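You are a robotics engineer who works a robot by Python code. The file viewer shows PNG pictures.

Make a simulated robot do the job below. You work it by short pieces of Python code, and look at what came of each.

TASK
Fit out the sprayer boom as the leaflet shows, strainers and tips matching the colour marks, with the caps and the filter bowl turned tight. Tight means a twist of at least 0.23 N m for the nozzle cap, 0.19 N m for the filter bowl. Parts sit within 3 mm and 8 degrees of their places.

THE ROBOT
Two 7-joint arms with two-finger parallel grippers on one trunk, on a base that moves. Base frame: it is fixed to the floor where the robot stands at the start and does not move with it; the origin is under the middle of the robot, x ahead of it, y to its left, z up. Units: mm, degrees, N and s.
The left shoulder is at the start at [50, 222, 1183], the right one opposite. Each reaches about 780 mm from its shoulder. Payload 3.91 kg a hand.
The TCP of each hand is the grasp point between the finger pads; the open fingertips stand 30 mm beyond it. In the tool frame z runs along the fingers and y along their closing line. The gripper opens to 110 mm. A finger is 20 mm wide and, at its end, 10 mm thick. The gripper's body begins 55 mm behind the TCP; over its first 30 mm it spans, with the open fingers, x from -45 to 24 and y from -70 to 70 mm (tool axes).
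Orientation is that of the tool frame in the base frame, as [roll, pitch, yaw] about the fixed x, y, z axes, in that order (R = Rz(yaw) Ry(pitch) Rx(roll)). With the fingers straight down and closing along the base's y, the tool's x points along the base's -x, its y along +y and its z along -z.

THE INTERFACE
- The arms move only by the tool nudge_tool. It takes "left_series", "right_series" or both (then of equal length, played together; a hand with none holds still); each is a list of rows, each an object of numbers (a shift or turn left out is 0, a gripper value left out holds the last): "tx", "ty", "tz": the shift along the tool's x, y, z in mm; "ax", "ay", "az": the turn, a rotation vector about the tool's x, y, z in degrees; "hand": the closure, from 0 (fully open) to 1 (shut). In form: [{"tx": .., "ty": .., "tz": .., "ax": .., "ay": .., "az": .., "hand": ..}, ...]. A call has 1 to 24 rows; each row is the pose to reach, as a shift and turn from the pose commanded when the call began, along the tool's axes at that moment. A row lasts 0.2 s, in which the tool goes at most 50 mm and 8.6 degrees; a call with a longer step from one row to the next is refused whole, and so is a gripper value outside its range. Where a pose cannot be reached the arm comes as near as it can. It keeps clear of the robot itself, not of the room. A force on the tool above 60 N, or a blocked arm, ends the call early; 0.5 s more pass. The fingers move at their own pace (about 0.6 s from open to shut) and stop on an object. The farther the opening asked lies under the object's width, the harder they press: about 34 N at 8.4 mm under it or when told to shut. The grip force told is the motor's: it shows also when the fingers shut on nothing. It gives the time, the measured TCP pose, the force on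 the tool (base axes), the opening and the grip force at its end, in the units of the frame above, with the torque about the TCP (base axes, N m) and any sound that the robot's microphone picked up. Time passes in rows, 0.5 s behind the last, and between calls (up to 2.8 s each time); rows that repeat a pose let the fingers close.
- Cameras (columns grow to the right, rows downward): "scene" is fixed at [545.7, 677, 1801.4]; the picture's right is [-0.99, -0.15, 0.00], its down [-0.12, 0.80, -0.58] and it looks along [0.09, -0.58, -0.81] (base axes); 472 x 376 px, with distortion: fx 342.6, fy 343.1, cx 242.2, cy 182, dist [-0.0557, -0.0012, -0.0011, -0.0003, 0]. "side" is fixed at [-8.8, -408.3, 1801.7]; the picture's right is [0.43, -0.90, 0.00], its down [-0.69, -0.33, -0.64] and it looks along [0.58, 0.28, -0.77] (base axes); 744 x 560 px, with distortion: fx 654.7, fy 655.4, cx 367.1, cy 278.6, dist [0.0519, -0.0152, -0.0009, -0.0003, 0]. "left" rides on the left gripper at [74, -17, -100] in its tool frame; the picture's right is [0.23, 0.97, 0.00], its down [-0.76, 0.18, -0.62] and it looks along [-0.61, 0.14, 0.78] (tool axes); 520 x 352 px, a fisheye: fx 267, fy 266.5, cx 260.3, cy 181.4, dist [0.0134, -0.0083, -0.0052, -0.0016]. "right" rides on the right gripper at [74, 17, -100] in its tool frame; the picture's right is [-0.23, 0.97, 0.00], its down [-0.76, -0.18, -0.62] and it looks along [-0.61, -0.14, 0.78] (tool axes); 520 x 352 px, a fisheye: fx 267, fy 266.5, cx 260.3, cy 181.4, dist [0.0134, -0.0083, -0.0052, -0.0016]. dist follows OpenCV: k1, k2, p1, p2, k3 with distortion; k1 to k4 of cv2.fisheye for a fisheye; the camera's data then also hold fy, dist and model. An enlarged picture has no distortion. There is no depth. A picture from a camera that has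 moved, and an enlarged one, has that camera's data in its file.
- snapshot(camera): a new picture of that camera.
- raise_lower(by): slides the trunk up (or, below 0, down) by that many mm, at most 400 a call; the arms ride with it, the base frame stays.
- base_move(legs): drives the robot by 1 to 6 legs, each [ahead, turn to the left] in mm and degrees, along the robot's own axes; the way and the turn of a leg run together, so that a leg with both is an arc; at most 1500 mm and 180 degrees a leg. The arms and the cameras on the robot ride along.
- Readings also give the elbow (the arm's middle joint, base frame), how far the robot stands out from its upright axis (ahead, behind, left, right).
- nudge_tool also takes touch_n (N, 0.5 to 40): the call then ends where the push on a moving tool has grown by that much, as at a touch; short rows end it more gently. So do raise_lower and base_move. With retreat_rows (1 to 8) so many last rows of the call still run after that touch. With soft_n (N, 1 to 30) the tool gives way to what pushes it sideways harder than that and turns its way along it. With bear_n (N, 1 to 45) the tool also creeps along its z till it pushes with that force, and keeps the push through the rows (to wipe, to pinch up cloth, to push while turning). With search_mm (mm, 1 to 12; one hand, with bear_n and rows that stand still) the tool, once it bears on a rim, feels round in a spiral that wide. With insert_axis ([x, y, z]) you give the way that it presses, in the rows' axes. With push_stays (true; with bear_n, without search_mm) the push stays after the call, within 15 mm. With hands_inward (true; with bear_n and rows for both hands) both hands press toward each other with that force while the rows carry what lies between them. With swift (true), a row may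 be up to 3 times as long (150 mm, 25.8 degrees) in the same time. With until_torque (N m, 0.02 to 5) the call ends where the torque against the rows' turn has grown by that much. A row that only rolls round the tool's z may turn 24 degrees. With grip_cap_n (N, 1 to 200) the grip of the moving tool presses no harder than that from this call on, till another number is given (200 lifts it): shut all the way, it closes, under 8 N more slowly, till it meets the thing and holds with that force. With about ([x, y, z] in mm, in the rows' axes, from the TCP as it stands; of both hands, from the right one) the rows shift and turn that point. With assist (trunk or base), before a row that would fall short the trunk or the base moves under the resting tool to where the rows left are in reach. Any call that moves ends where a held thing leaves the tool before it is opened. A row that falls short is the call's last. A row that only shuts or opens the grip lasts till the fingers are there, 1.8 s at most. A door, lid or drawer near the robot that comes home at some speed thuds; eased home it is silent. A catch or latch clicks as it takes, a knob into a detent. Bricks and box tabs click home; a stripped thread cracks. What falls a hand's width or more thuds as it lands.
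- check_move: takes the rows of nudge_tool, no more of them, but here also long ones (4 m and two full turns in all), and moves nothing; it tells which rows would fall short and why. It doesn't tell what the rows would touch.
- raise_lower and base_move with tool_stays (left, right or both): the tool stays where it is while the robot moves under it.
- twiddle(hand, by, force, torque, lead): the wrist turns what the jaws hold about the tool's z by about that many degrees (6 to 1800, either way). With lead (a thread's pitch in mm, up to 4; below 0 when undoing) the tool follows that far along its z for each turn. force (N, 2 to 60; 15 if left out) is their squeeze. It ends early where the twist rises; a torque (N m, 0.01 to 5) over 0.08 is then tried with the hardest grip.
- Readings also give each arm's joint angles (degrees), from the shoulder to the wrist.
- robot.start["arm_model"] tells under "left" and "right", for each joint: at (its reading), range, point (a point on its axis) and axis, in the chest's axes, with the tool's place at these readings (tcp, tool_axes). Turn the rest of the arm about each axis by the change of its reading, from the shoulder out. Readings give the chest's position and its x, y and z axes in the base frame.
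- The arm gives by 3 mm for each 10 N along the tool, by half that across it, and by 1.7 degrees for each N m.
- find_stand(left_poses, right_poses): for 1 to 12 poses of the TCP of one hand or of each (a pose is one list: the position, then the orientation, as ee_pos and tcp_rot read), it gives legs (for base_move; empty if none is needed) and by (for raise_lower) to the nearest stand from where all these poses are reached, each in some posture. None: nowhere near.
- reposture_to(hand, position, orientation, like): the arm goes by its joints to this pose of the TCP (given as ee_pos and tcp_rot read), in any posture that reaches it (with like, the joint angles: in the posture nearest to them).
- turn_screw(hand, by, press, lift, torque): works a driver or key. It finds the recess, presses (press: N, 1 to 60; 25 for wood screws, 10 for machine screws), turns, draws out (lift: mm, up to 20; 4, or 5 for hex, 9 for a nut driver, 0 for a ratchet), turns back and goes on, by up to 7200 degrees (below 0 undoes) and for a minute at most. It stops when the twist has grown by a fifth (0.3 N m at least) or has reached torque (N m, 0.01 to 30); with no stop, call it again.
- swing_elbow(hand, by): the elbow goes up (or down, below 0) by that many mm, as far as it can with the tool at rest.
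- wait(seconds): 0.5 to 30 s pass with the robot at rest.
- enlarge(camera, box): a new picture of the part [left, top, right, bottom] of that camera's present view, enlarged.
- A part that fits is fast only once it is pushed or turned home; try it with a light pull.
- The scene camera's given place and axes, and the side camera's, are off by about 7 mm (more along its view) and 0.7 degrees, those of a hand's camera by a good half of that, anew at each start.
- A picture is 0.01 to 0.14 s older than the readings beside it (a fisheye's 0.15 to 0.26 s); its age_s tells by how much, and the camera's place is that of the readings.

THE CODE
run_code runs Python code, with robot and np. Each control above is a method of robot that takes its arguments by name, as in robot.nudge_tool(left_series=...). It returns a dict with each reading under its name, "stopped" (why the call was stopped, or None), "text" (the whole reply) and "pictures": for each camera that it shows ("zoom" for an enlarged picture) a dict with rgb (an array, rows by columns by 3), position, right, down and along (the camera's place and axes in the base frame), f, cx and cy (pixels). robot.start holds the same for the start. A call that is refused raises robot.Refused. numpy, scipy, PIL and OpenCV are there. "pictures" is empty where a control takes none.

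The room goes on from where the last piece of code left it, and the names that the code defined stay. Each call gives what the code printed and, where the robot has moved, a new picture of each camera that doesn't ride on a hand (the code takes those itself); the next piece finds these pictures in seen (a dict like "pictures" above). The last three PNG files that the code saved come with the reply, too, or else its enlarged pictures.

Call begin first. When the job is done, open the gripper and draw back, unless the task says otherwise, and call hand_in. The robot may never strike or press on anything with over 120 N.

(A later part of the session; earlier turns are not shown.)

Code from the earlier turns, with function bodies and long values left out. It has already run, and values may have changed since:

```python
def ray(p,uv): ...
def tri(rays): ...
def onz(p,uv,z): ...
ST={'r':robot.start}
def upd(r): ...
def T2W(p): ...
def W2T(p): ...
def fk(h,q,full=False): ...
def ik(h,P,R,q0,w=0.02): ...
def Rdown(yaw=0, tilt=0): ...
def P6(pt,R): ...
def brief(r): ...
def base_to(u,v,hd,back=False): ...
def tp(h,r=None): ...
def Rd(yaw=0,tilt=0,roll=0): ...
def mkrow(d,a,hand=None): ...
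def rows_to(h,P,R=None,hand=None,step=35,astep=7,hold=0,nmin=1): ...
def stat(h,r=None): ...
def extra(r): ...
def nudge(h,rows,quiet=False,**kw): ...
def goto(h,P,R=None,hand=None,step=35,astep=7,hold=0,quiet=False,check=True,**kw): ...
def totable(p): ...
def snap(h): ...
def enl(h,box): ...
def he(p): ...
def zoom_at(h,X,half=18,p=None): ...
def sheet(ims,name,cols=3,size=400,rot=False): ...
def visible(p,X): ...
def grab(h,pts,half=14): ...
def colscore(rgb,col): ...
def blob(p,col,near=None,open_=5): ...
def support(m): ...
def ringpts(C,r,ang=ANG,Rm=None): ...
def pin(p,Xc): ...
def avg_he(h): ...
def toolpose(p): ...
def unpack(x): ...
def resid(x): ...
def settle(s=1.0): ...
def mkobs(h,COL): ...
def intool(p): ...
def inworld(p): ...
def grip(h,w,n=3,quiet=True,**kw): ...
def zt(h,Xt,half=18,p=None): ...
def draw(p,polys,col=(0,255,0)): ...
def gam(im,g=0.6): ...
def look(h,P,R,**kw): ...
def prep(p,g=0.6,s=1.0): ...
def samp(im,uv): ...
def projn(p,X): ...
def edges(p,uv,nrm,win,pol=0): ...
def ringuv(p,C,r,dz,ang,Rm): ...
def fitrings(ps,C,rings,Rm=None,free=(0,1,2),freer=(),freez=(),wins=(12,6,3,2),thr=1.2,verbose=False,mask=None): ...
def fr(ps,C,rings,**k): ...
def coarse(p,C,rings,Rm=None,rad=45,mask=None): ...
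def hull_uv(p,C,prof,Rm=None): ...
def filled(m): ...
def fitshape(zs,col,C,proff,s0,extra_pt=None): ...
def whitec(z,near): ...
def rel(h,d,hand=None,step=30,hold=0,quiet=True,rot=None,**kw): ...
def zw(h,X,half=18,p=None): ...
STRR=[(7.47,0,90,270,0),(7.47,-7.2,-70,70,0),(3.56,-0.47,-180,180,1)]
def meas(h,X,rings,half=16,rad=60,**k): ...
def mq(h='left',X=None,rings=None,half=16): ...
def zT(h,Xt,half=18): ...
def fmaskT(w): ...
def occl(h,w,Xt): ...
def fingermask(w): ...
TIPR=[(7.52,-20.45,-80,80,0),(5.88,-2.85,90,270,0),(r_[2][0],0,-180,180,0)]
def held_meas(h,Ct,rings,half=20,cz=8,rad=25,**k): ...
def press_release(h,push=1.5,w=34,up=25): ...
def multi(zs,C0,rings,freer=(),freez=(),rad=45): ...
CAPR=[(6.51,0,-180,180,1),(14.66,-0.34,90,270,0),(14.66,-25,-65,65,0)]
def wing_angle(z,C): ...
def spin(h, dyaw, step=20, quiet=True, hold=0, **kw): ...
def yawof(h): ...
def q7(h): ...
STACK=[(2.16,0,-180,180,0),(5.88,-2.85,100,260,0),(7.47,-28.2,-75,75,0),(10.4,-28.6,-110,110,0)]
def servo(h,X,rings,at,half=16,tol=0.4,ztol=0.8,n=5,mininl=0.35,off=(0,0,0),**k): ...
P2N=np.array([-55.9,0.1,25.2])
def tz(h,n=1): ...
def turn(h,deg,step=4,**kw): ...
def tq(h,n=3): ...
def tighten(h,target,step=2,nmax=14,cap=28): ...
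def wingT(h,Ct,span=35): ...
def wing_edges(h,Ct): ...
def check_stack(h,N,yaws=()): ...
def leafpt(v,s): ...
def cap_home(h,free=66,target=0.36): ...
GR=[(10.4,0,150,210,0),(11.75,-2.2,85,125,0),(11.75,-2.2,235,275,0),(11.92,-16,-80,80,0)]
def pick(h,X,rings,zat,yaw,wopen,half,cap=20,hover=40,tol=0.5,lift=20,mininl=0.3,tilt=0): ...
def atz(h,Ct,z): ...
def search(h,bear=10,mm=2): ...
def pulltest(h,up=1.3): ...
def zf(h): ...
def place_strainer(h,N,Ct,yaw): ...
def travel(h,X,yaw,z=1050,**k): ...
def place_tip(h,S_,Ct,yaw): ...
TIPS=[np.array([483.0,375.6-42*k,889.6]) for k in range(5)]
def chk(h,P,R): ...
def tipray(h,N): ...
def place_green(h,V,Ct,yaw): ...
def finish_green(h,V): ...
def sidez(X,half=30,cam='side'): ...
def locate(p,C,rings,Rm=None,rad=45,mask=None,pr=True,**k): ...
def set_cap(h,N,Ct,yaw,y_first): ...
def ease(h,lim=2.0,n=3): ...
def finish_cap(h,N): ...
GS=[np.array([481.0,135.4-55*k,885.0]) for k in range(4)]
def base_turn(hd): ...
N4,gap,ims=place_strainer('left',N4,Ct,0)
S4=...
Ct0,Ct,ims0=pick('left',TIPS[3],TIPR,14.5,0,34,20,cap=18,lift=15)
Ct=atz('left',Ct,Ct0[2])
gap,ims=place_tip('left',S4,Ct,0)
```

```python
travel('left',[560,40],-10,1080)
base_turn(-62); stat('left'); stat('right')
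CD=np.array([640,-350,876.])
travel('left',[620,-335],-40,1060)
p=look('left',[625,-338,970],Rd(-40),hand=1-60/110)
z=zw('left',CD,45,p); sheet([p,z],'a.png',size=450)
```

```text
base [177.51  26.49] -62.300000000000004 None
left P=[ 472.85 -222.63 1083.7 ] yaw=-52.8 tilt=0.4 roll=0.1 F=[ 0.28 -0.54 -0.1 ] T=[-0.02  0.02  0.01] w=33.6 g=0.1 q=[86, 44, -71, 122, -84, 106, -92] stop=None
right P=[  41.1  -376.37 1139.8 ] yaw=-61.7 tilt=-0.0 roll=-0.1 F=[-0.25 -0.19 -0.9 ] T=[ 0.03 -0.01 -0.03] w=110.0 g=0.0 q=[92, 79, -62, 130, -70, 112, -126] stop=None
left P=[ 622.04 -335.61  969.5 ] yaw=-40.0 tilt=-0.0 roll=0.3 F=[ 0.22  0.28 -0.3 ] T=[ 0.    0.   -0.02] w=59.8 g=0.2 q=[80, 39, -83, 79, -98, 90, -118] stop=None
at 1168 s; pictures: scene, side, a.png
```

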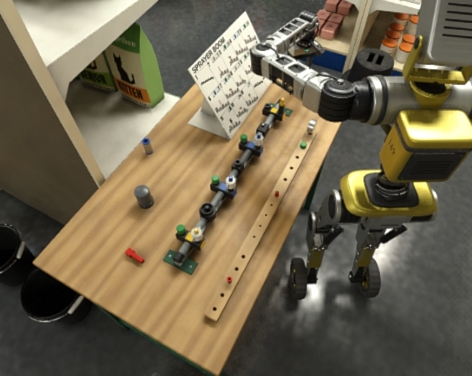

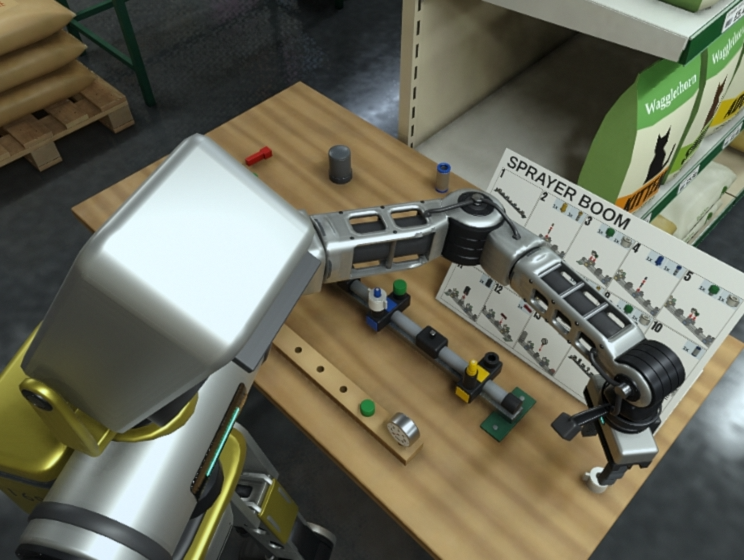

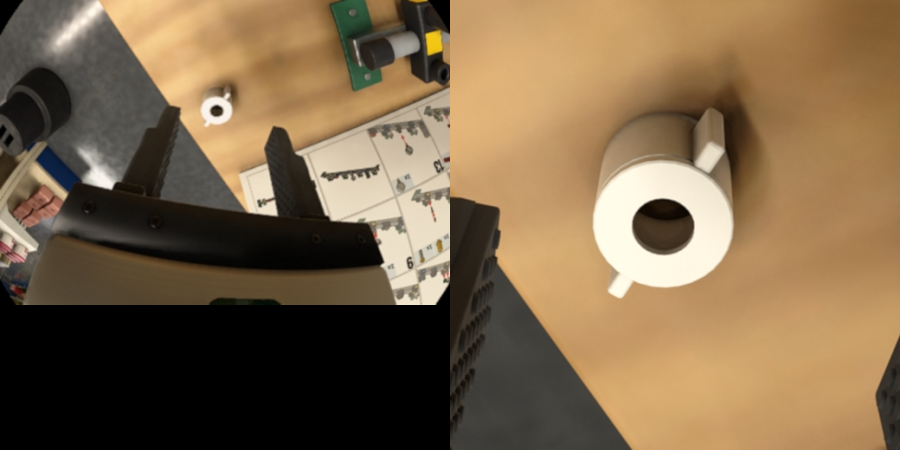

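```python
CD=onz(z,np.array([663-450,226])*520/450,876); z=zw('left',CD,34); CD,r_,i,im=locate(z,CD,CAPR,rad=40); wa=wing_angle(z,CD); print(wa)
wa=wa-180 if wa>90 else wa
Ct0,Ct,ims=pick('left',CD,CAPR,11,wa,50,30,cap=200,tol=0.45,lift=15)
sheet(ims,'a.png',size=400)
```

```text
[ 636.68 -351.63  875.57] [(6.51, 0.0), (14.66, -0.34), (14.66, -25.0)] {'inl': 0.77, 'med': 0.13}
120
  meas [ 637.06 -350.6   875.51] tool [ 1.95  1.18 43.14] {'inl': 0.79, 'med': 0.11}
  meas [ 636.85 -351.08  875.97] tool [ 0.71 -0.39 38.97] {'inl': 0.75, 'med': 0.12}
  meas [ 637.29 -350.73  875.76] tool [ 0.56  0.66 39.24] {'inl': 0.74, 'med': 0.13}
  left over [0.25 0.86 0.76]
  meas [ 637.51 -350.49  875.61] tool [ 1.37  0.56 11.56] {'inl': 0.67, 'med': 0.14}
  meas [ 637.43 -350.65  875.3 ] tool [ 1.43 -0.52 10.62] {'inl': 0.68, 'med': 0.12}
  meas [ 637.27 -350.59  876.06] tool [-0.1  -0.4  10.73] {'inl': 0.64, 'med': 0.15}
  left over [-0.21 -0.36  0.27]
left P=[ 638.5  -349.63  887.1 ] yaw=-59.9 tilt=-0.3 roll=-0.1 F=[ 0.06  0.76 -1.  ] T=[-0.    0.01  0.  ] w=28.6 g=34.6 q=[73, 34, -86, 66, -100, 80, -145] stop=None
left P=[ 638.38 -350.52  903.7 ] yaw=-59.9 tilt=-0.4 roll=-0.1 F=[ 0.51  0.06 -0.2 ] T=[ 0.    0.02 -0.01] w=28.6 g=33.7 q=[75, 34, -85, 68, -100, 82, -144] stop=None
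  held [-0.32 -0.08 10.77] {'inl': 0.54, 'med': 0.16}
  before grip [-0.1  -0.4  10.73]
at 1184 s; pictures: scene, side, a.png
```

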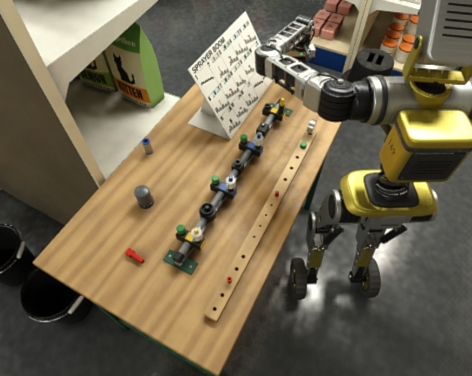

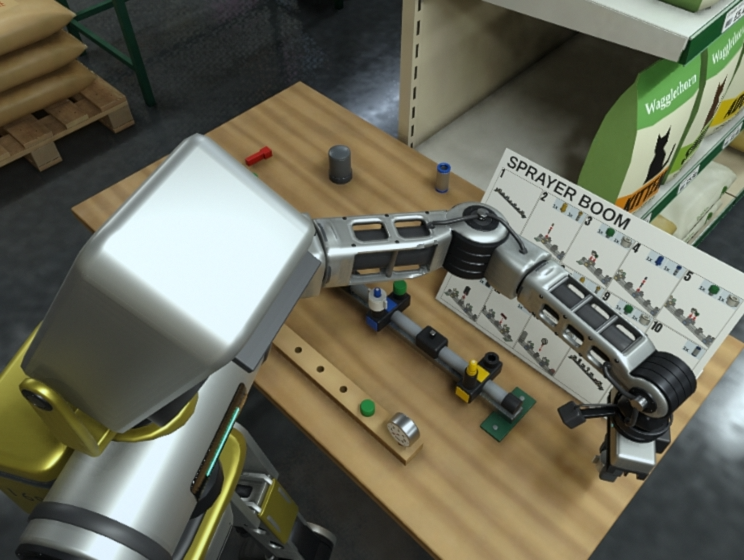

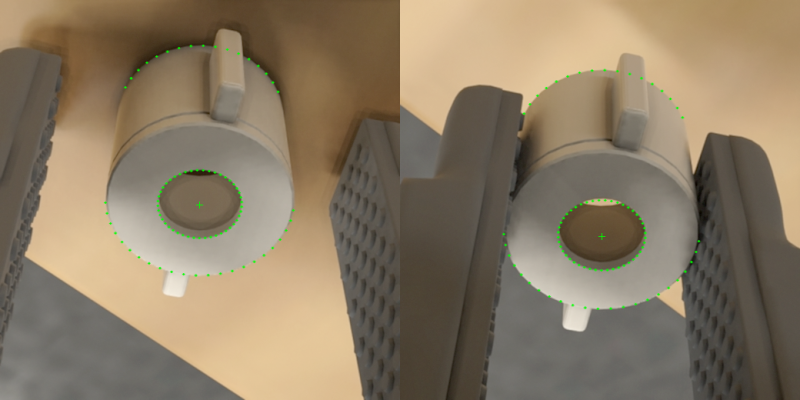

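```python
N4=np.array([611.9,-125.1,939.4])
goto('left',[630,-340,1062],Rd(-50),quiet=True,hold=2)
hgt,ims=set_cap('left',N4,Ct,180,60)
sheet(ims,'a.png',size=330,cols=4)
```

```text
tip top [ 610.96 -125.21  969.09] [0.19 0.19] rel. neck [-0.94 -0.11 29.69]
  meas [ 668.15 -124.46  914.2 ] tool [ 57.19  -1.31 147.83] {'inl': 0.21, 'med': 0.17}
Traceback (most recent call last):
  File "code92", line 4, in <module>
    hgt,ims=set_cap('left',N4,Ct,180,60)
            ~~~~~~~^^^^^^^^^^^^^^^^^^^^^
  File "code84", line 17, in set_cap
    C,im,d=servo(h,N-P2N,BORE,[Ct[0],Ct[1],70],tol=0.6,n=4,**kw)
           ~~~~~^^^^^^^^^^^^^^^^^^^^^^^^^^^^^^^^^^^^^^^^^^^^^^^^
  File "code44", line 5, in servo
    if i['inl']<mininl: sheet([im],'a.png',size=520); raise RuntimeError('bad fit')
                                                      ^^^^^^^^^^^^^^^^^^^^^^^^^^^^^
RuntimeError: bad fit
at 1195 s; pictures: scene, side, a.png
```

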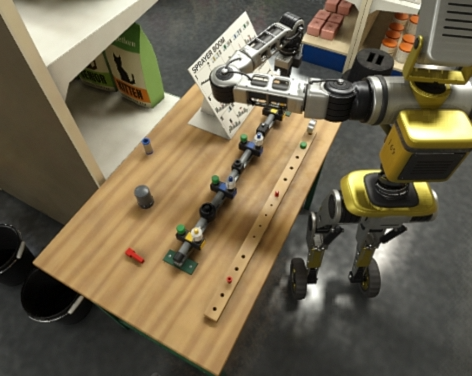

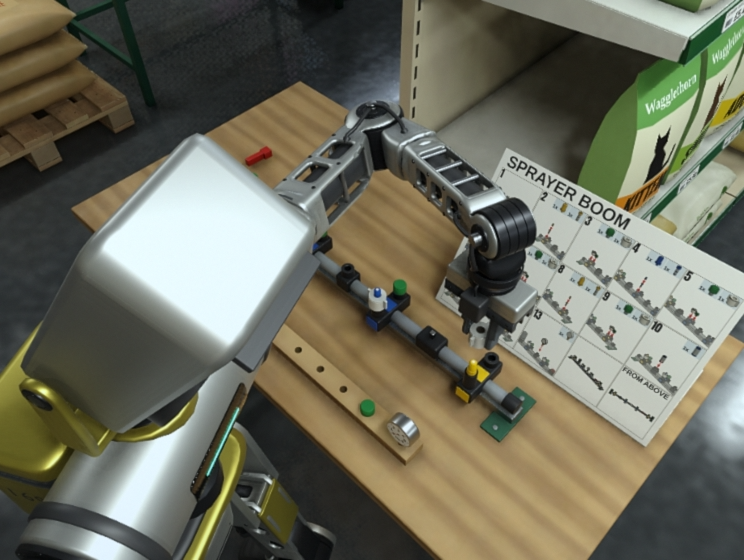

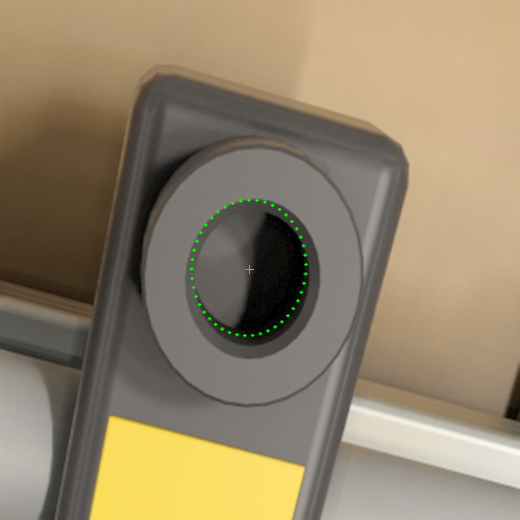

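```python
z=zw('left',N4-P2N,20)
C,r_,i,im=locate(z,N4-P2N,[(7.35,0.4,-180,180,1),(11.6,0.4,-180,180,-1)],free=(0,1),freer=(0,1))
PTOP=[tuple(r) for r in r_]
h='left'; N=N4
kw=dict(half=20,off=P2N,ztol=1.5,free=(0,1))
C,im1,d=servo(h,C,PTOP,[Ct[0],Ct[1],70],tol=0.6,n=4,**kw)
sheet(im+[im1],'a.png',size=400)
```

```text
[ 667.31 -125.06  914.2 ] [(7.26, 0.4), (11.59, 0.4)] {'inl': 0.94, 'med': 0.09}
  meas [ 667.31 -125.06  914.2 ] tool [ 56.35  -0.71 147.83] {'inl': 0.94, 'med': 0.08}
  meas [ 668.06 -124.57  914.2 ] tool [55.12  0.87 95.42] {'inl': 0.78, 'med': 0.12}
  meas [ 667.56 -125.56  914.2 ] tool [55.21 -0.3  93.78] {'inl': 0.85, 'med': 0.11}
  meas [ 667.8  -125.41  914.2 ] tool [56.03 -0.74 95.43] {'inl': 0.76, 'med': 0.19}
  left over [ 0.18  0.72 -0.46]
at 1201 s; pictures: scene, side, a.png
```

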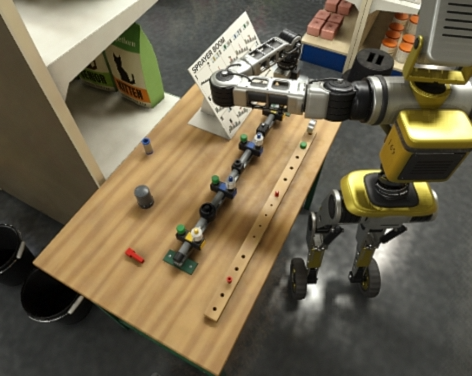

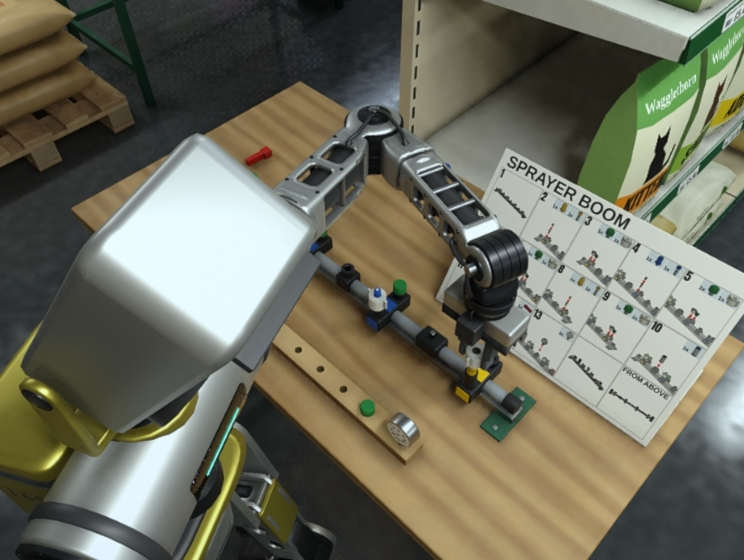

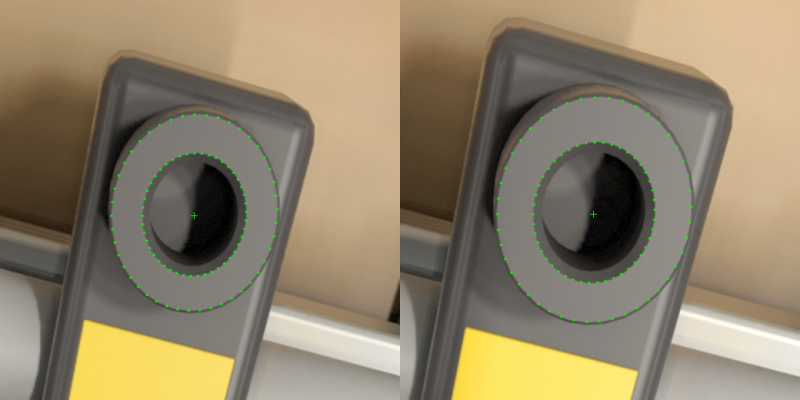

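```python
r=rel(h,d*[0.5,0.5,1]+[0,0,-22],step=2,touch_n=3,quiet=False); settle()
assert not r['stopped']
C,im2,d=servo(h,C,PTOP,[Ct[0],Ct[1],48],tol=0.5,n=4,**kw)
r=rel(h,d*[0.5,0.5,1]+[0,0,-23],step=1,touch_n=4,quiet=False); settle()
hg=zf(h)-Ct[2]-N[2]; print('cap top over neck',hg)
if hg>19.5:
    search(h,8); settle(); hg=zf(h)-Ct[2]-N[2]; print('cap top over neck',hg)
ims=[zT(h,[0,0,15],32)]
if hg<19.5:
    ease('left'); r=nudge('left',[dict(tz=0)]*5,bear_n=6)
    cap_home('left')
    ims+=finish_cap('left',N4); stat('left')
sheet(ims,'a.png',size=330,cols=4)
```

```text
left P=[ 611.7  -125.54  986.5 ] yaw=-179.9 tilt=0.3 roll=0.1 F=[-0.41 -0.98 -0.6 ] T=[ 0.01  0.03 -0.01] w=28.6 g=34.0 q=[71, 80, -75, 126, -95, 89, 109] stop=None
  meas [ 667.04 -124.9   914.2 ] tool [56.68  0.4  72.02] {'inl': 0.71, 'med': 0.43}
  meas [ 668.29 -124.92  914.2 ] tool [56.67  0.29 72.72] {'inl': 0.38, 'med': 0.39}
  meas [ 668.09 -124.8   914.2 ] tool [56.23 -0.5  73.02] {'inl': 0.62, 'med': 0.48}
  meas [ 667.76 -125.01  914.2 ] tool [55.6   1.03 74.4 ] {'inl': 0.68, 'med': 0.47}
  left over [-0.16 -1.05 -1.43]
left P=[ 612.9  -124.71  966.5 ] yaw=180.0 tilt=0.2 roll=0.1 F=[-0.1  -0.66  0.  ] T=[ 0.03 -0.06 -0.01] w=28.6 g=33.5 q=[68, 79, -76, 125, -98, 86, 108] stop=stopped in row 24 (left hand): the force on the tool changed by as much as was asked; the commanded pose now lies on the row's line, as far along as the tool got
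  extra: {'stopped in row 24 (left hand)': "the force on the tool changed by as much as was asked; the commanded pose now lies on the row's line, as far along as the tool got"}
cap top over neck 15.967345949611968
  side force [-0.35 -0.24  0.09]
left P=[ 612.9  -124.71  966.5 ] yaw=-179.9 tilt=0.2 roll=0.1 F=[0.25 0.82 5.4 ] T=[ 0.04 -0.05  0.04] w=28.6 g=34.2 q=[68, 79, -76, 125, -98, 86, 108] stop=None
  turned 65.6 q7=42.8 P=[ 612.99 -126.26  965.9 ] F=[-1.84 -2.72  4.2 ] Tz=0.09 g=34.2 w=28.6 stop=
  turned 23.7 q7=19.1 P=[ 612.87 -126.2   964.9 ] F=[-3.51 -2.43  3.7 ] Tz=0.24 g=33.8 w=28.6 stop=
  turned 13.3 q7=5.8 P=[ 612.8  -126.01  964.6 ] F=[-0.47  0.47 -1.1 ] Tz=-0.15 g=31.7 w=28.5 stop=stopped in row 12 (left hand): the torque grew by the amount asked; the commanded pose is now the measured one
  total turn 102.69999999999999 yaw 77.39999999999999 (-0.18333333333333335, array([-0.3 , -0.06, -0.29]))
[ 613.03 -125.29  953.91] [(14.66, -0.34), (14.66, -25.0), (6.51, 0.0)] {'inl': 0.78, 'med': 0.11}
wing 90
  cap [ 613.03 -125.31  953.94] {'inl': 0.8, 'med': 0.12}
  cap [ 610.99 -125.04  953.85] {'inl': 0.82, 'med': 0.14}
tip top [ 612.61 -124.65  966.19] [0.52 0.52] rel. to cap [ 0.59  0.52 12.29]
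left P=[ 612.46 -125.6  1014.4 ] yaw=-2.4 tilt=-0.2 roll=-0.3 F=[-0.32  0.63  0.7 ] T=[-0.    0.01  0.02] w=50.6 g=0.0 q=[68, 79, -67, 126, -92, 94, -74] stop=None
at 1238 s; pictures: scene, side, a.png
```

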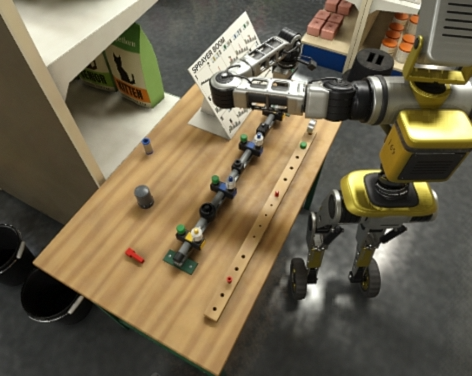

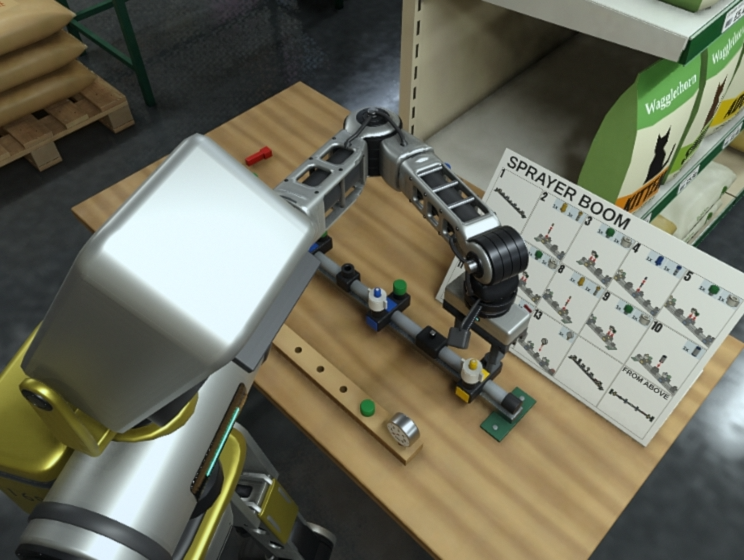

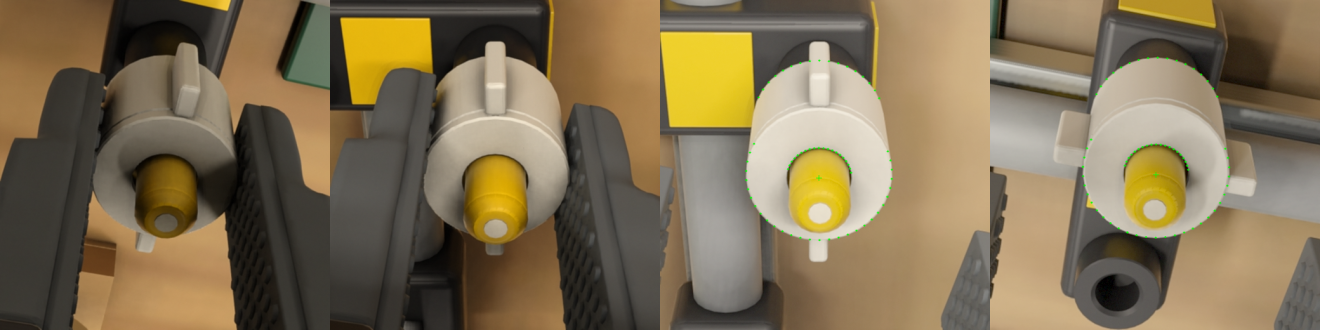

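```python
travel('left',[560,-170],-30,1060)
base_turn(-25); stat('left')
travel('left',GS[3],-10,1030)
Ct0,Ct,ims0=pick('left',GS[3],GR,17,-10,38,24,cap=200)
Ct=atz('left',Ct,Ct0[2]); print(Ct)
sheet(ims0,'a.png',size=330)
V4=np.array([667.9,-125.1,914.0])
gap,heard,ims=place_green('left',V4,Ct,0)
if gap<2.6 and heard: ims.append(finish_green('left',V4))
sheet(ims0[1:]+ims,'a.png',size=330,cols=4)
```

```text
base [179.25  22.53] -24.300000000000004 None
left P=[ 597.51  107.18 1060.3 ] yaw=8.3 tilt=0.1 roll=-0.0 F=[-0.22  0.03  0.  ] T=[0.   0.03 0.01] w=50.6 g=0.1 q=[75, 63, -63, 125, -88, 105, -87] stop=None
  meas [480.75 -28.97 885.03] tool [ 0.89  1.18 45.26] {'inl': 0.61, 'med': 0.14}
  meas [481.49 -29.88 885.06] tool [-0.17 -0.52 40.09] {'inl': 0.41, 'med': 0.09}
  left over [ 0.06 -0.55 -0.09]
  meas [481.36 -29.47 884.66] tool [-0.68 -2.12 15.54] {'inl': 0.47, 'med': 0.17}
  meas [480.83 -28.66 885.02] tool [-0.29  0.16 17.58] {'inl': 0.45, 'med': 0.16}
  left over [ 0.31  0.1  -0.58]
left P=[480.43 -28.72 903.5 ] yaw=-10.0 tilt=-0.0 roll=-0.0 F=[-1.04 -0.35  0.  ] T=[-0.01 -0.01 -0.01] w=22.3 g=34.4 q=[68, 32, -92, 124, -113, 89, -74] stop=None
left P=[480.17 -30.18 921.6 ] yaw=-10.0 tilt=-0.0 roll=-0.0 F=[-0.22  0.66 -0.3 ] T=[0.01 0.   0.  ] w=22.3 g=33.8 q=[70, 32, -90, 126, -110, 91, -73] stop=None
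  held [-0.93  0.26 18.41] {'inl': 0.36, 'med': 0.16}
  before grip [-0.29  0.16 17.58]
[-0.36  0.14 17.58]
  meas [ 668.55 -125.19  914.66] tool [-1.86  1.75 79.45] {'inl': 0.69, 'med': 0.07}
  meas [ 668.84 -124.82  913.8 ] tool [ 0.29 -1.23 75.  ] {'inl': 0.71, 'med': 0.08}
  meas [ 669.44 -124.44  914.26] tool [-0.15  0.13 74.97] {'inl': 0.69, 'med': 0.08}
  left over [-0.07  0.02  0.03]
  meas [ 668.77 -125.84  914.01] tool [-0.04 -1.35 51.64] {'inl': 0.34, 'med': 0.1}
  meas [ 668.26 -125.37  913.94] tool [-0.2   0.41 51.58] {'inl': 0.35, 'med': 0.13}
  left over [-0.09  0.27  0.42]
left P=[ 667.29 -126.01  956.2 ] yaw=-0.1 tilt=0.2 roll=-0.0 F=[-0.22 -0.6  -0.4 ] T=[-0.03  0.04 -0.02] w=22.3 g=34.4 q=[80, 18, -84, 76, -100, 90, -99] stop=stopped in row 13 (left hand): the force on the tool changed by as much as was asked; the commanded pose now lies on the row's line, as far along as the tool got
  extra: {'stopped in row 13 (left hand)': "the force on the tool changed by as much as was asked; the commanded pose now lies on the row's line, as far along as the tool got"}
  gap 7.647273149525859
  search: {'the left tool went since the first touch': [0.3, 0.1, -5.1], 'heard': 'snap', 'stopped in row 4 (left hand)': 'it sank and bears again, or is held from two sides; the commanded pose is now the measured one'} P [ 668.37 -124.5   950.  ] meanF [0.08, 0.28, 7.48]
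  gap 0.6023939850011857
  pull force [-1.67  2.22 -4.51]
  meas [ 668.43 -125.03  932.33] tool [ 0.65  0.7  51.43] {'inl': 0.51, 'med': 0.17}
at 1292 s; pictures: scene, side, a.png
```

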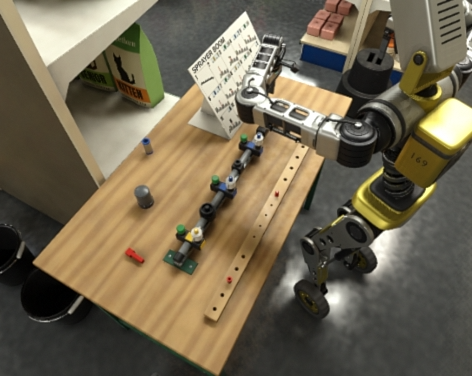

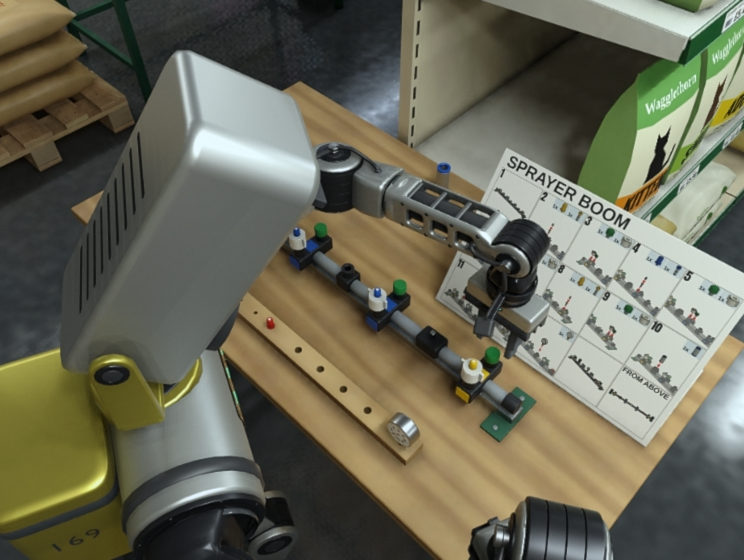

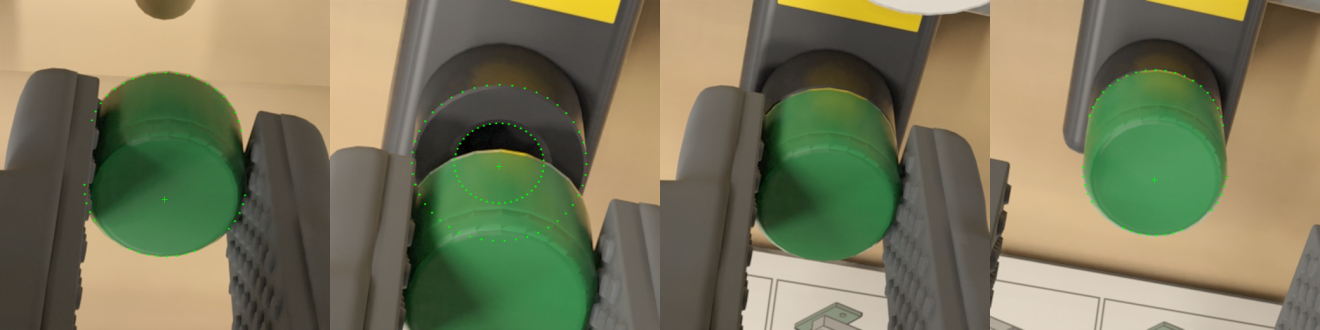

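```python
rel('left',[0,0,50],hold=1)
STEM=np.array([640.5,-25,915.]); ZST=[]
for P,yaw in [([625,-25,1020],0),([640,-25,1010],-80),([640,-25,1010],90)]:
    p=look('left',P,Rd(yaw),quiet=True,hand=0.2); ZST.append(zw('left',STEM,28,p))
GA=np.array([481,-112,905.]); ZGA=[]
for P,yaw in [([481,-112,1010],90),([481,-112,1010],170),([440,-112,1000],0),([481,-100,1010],-80)]:
    p=look('left',P,Rd(yaw),quiet=True); ZGA.append(zw('left',GA,45,p))
sheet([gam(z['rgb']) for z in ZST],'a.png',size=430); sheet([gam(z['rgb'],0.8) for z in ZGA],'b.png',size=480,cols=2)
```

```text
at 1323 s; pictures: scene, side, a.png, b.png
```

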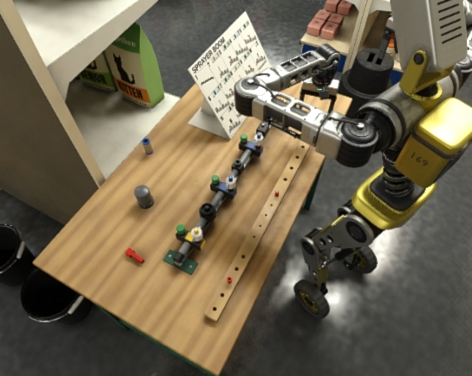

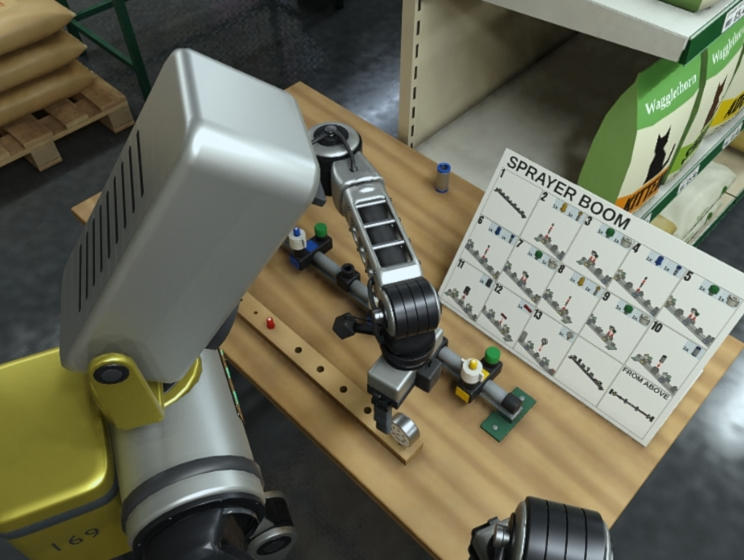

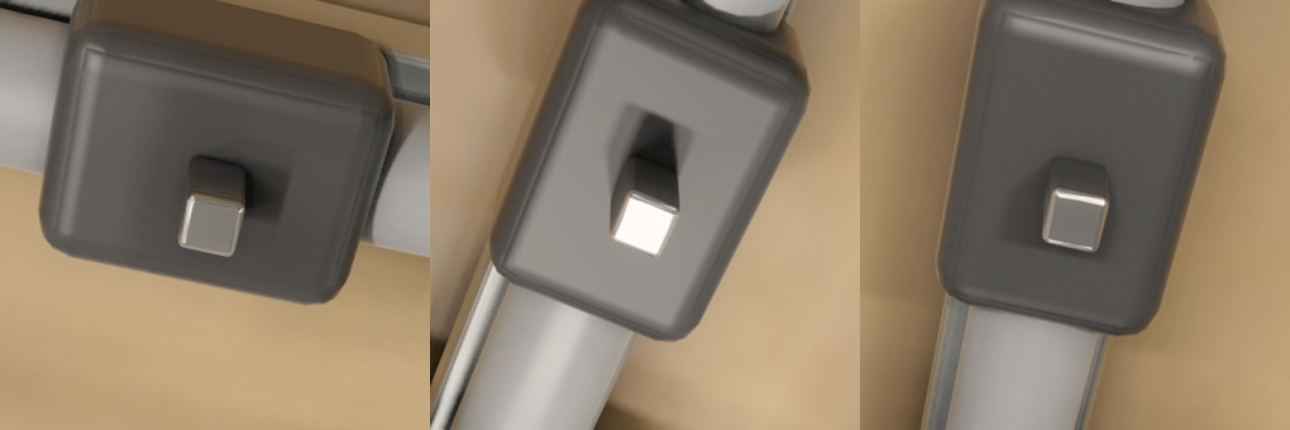

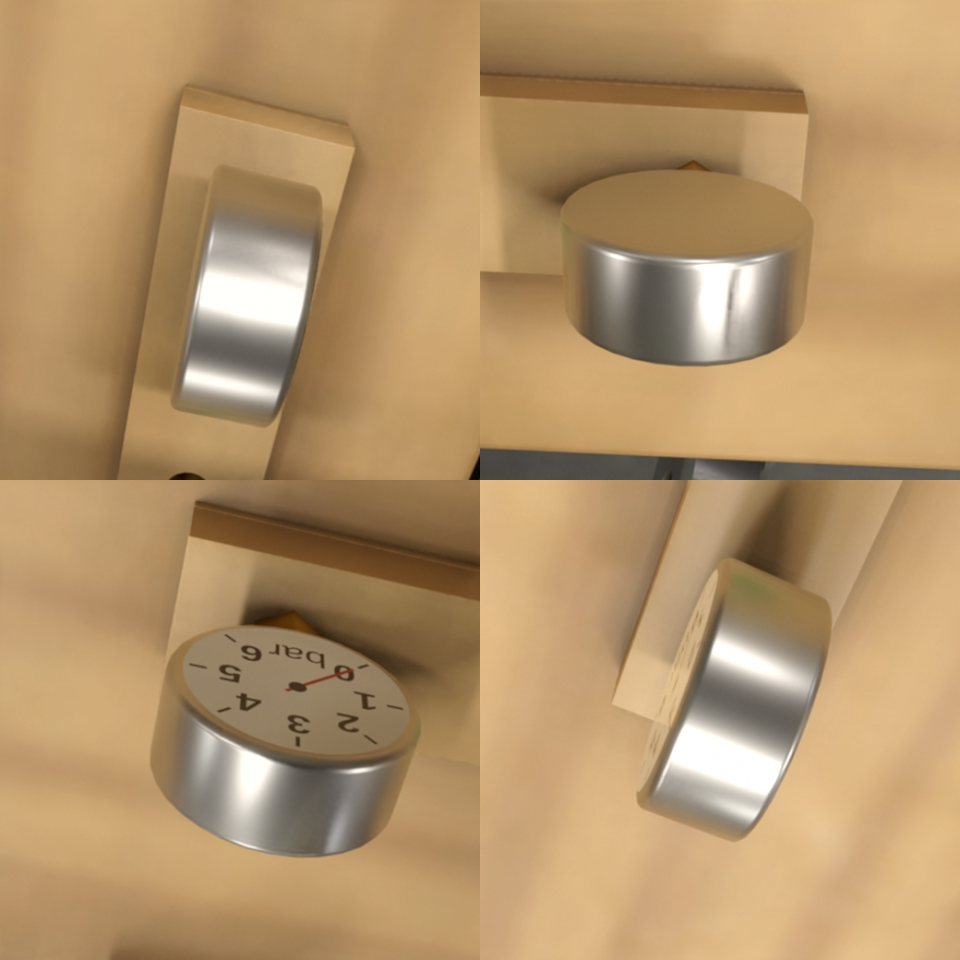

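```python
travel('left',[540,100],-10,1080)
r=base_to(190,260,-20,back=True); settle(); stat('left')
FH=np.array([642.5,375,918.]); ZF=[]
travel('left',FH,0,1040)
for P,yaw in [([630,375,1000],0),([642,375,1015],90),([642,375,1015],175),([590,375,1000],0)]:
    p=look('left',P,Rd(yaw),quiet=True,hand=0.2); ZF.append(zw('left',FH,34,p))
sheet([gam(z['rgb']) for z in ZF],'a.png',size=480,cols=2)
```

```text
[[0.0, -68.26906371675472], [-237.67474409374051, 0.0], [0.0, 72.56906371675473]] None base(u,v,hd) [181.67 255.72] -17.7
left P=[ 537.09  371.52 1078.8 ] yaw=-3.5 tilt=-0.0 roll=-0.2 F=[-0.85  0.35 -0.5 ] T=[-0.02  0.02 -0.02] w=88.2 g=0.0 q=[101, 65, -85, 135, -76, 97, -94] stop=None
at 1354 s; pictures: scene, side, a.png
```

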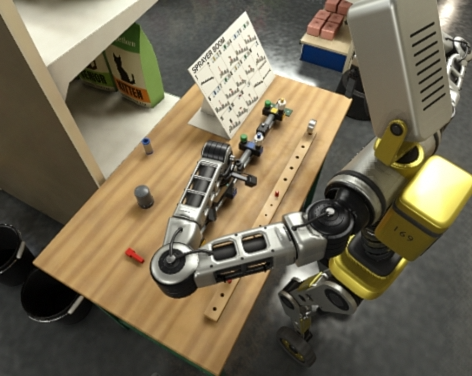

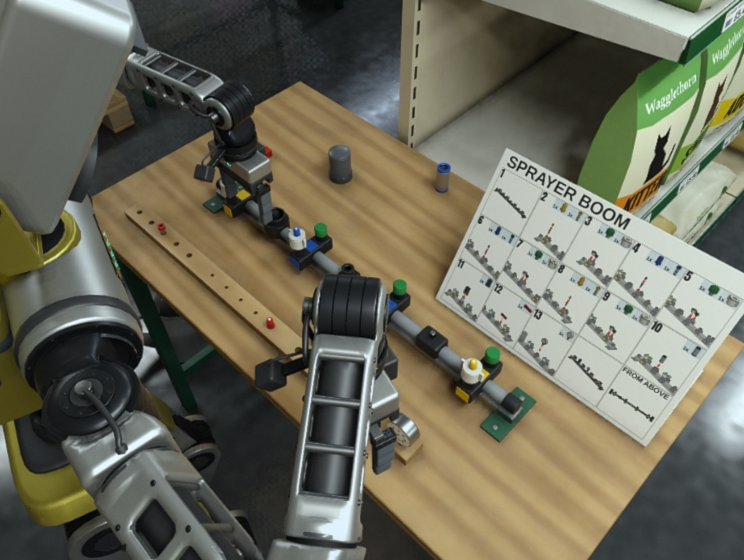

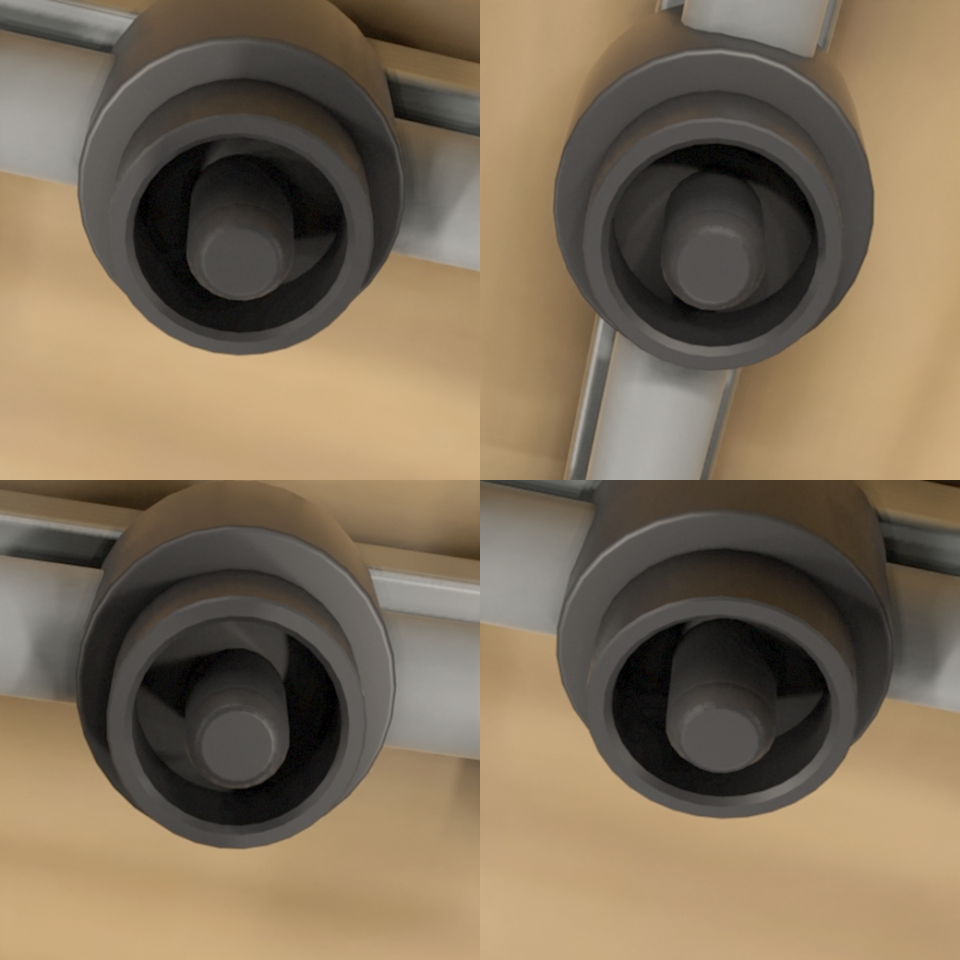

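```python
k=520/480
SP,e=tri([ray(z,np.array(uv)*k) for z,uv in zip(ZF,[(238,256),(234,267),(238,265),(241,256)])]); print('spigot top',SP,e)
FH,e=tri([ray(z,np.array(uv)*k) for z,uv in zip(ZF,[(240,231),(235,243),(237,238),(240,224)])]); print('collar',FH,e)
print([np.linalg.norm(onz(ZF[0],np.array(uv)*k,FH[2])-FH) for uv in [(134,232),(109,232)]],[np.linalg.norm(onz(ZF[0],np.array(uv)*k,SP[2]-3)-SP+[0,0,3]) for uv in [(187,245),(291,245)]])
r0=np.linalg.norm(onz(ZF[0],np.array((134,232))*k,FH[2])-FH); r1=np.linalg.norm(onz(ZF[0],np.array((109,232))*k,FH[2])-FH)
FH,FHR=multi(ZF,FH,[(r0,0,80,280,1),(r1,1,100,260,0),(r0+1.2,1.2,-70,70,1)],freer=(1,2),freez=(1,2))
ims=[]
for z in ZF:
    C,r_,i,im=locate(z,FH,FHR+[(26,-11,-100,100,0)],freer=(3,),freez=(3,),rad=25); ims+=im
sheet(ims,'a.png',size=330,cols=4)
BW=np.array([857,417,915.]); HD=np.array([775,588,860.])
travel('left',[800,417],0,1050)
p=look('left',[800,417,1030],Rd(0),quiet=True); zb1=zw('left',BW-[0,0,25],55,p)
p=look('left',[830,390,1030],Rd(80),quiet=True); zb2=zw('left',BW-[0,0,25],55,p)
sheet([gam(zb1['rgb']),gam(zb2['rgb'])],'b.png',size=520)
```

```text
spigot top [642.46 375.03 921.31] [0.88 0.99 0.24 0.17]
collar [642.85 375.   912.61] [0.7  0.62 0.29 0.59]
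[np.float64(16.201217631644447), np.float64(19.971479215181446)] [np.float64(8.09392993335459), np.float64(7.363748176708511)]
[642.67 375.13 915.13] [0.52 0.9  0.41 0.41] scale [98.7 98.7 98.9 99.1] [(16.02, 0.0, 80, 280, 1), (19.79, 0.66, 100, 260, 0), (16.65, 0.46, -70, 70, 1)]
[643.55 374.94 913.04] [(16.02, 0.0), (19.79, 0.66), (16.65, 0.46), (25.85, -13.17)] {'inl': 0.57, 'med': 0.23}
[643.11 376.92 912.95] [(16.02, 0.0), (19.79, 0.66), (16.65, 0.46), (25.72, -12.09)] {'inl': 0.54, 'med': 0.43}
[643.22 375.46 916.97] [(16.02, 0.0), (19.79, 0.66), (16.65, 0.46), (25.32, -12.21)] {'inl': 0.62, 'med': 0.25}
[643.5  374.84 914.08] [(16.02, 0.0), (19.79, 0.66), (16.65, 0.46), (25.89, -13.18)] {'inl': 0.58, 'med': 0.21}
at 1363 s; pictures: scene, side, a.png, b.png
```

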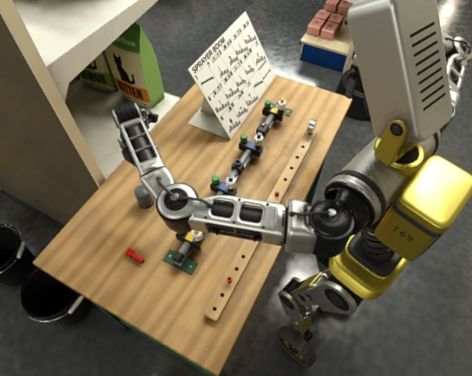

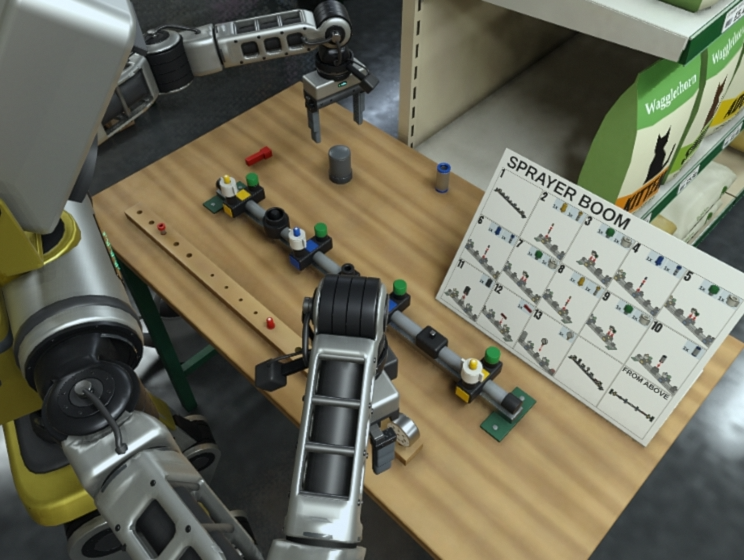

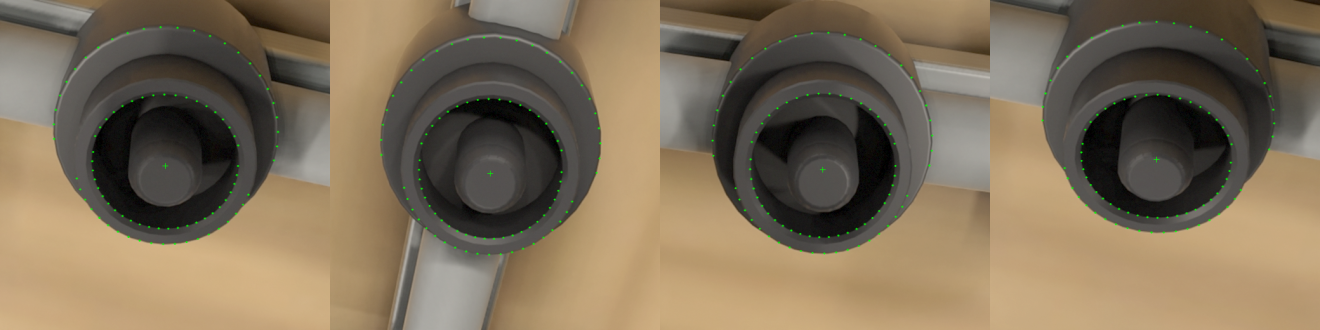

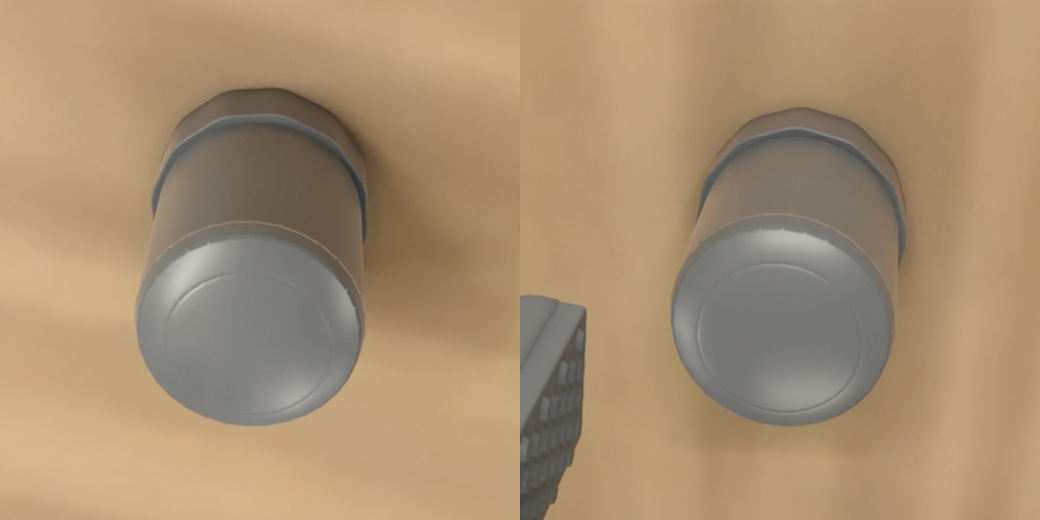

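```python
goto('left',[640,560,1100],Rd(45),quiet=False,hold=2)
base_turn(-84); stat('left'); stat('right')
SC=np.array([979,233,912.])
print(ST['r']['chest position'],ST['r']['left_elbow'])
travel('left',[800,240],10,1060); stat('left')
print(chk('left',[979,233,990],Rd(10))); print(chk('left',[979,233,920],Rd(10)))
p=look('left',[900,235,1000],Rd(10),hand=1-60/110)
z=zw('left',SC-[0,0,25],50,p); sheet([p,z],'a.png',size=480)
```

```text
left P=[ 639.09  563.22 1097.3 ] yaw=45.1 tilt=-0.2 roll=-0.1 F=[ 1.45  0.38 -0.7 ] T=[-0.02  0.   -0.01] w=88.2 g=0.0 q=[87, 89, -71, 111, -84, 105, -95] stop=None
base [183.28 257.84] -83.4 None
left P=[ 649.92  -31.67 1097.5 ] yaw=-20.8 tilt=-0.3 roll=-0.0 F=[0.22 0.28 0.  ] T=[ 0.02 -0.03 -0.02] w=88.2 g=0.1 q=[87, 89, -71, 111, -84, 105, -95] stop=None
right P=[ -88.58  -66.67 1139.6 ] yaw=-83.2 tilt=-0.0 roll=-0.2 F=[ 0.79  0.47 -0.3 ] T=[-0.01 -0.03  0.  ] w=110.0 g=0.0 q=[91, 79, -62, 130, -70, 112, -126] stop=None
[255.6, 185.0, 1207.7] [746.4, 3.1, 1211.5]
left P=[ 799.54  239.62 1058.4 ] yaw=9.5 tilt=-0.0 roll=-0.1 F=[-0.44  0.38 -0.8 ] T=[ 0.   -0.01 -0.03] w=88.2 g=0.0 q=[87, 135, -81, 104, -86, 96, -118] stop=None
every row is in reach
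every row is in reach
left P=[ 903.54  234.91 1001.7 ] yaw=10.6 tilt=-0.0 roll=0.1 F=[-0.35  0.41  0.7 ] T=[-0.   -0.03 -0.04] w=59.9 g=0.1 q=[88, 120, -92, 73, -88, 87, -133] stop=None
at 1374 s; pictures: scene, side, a.png
```

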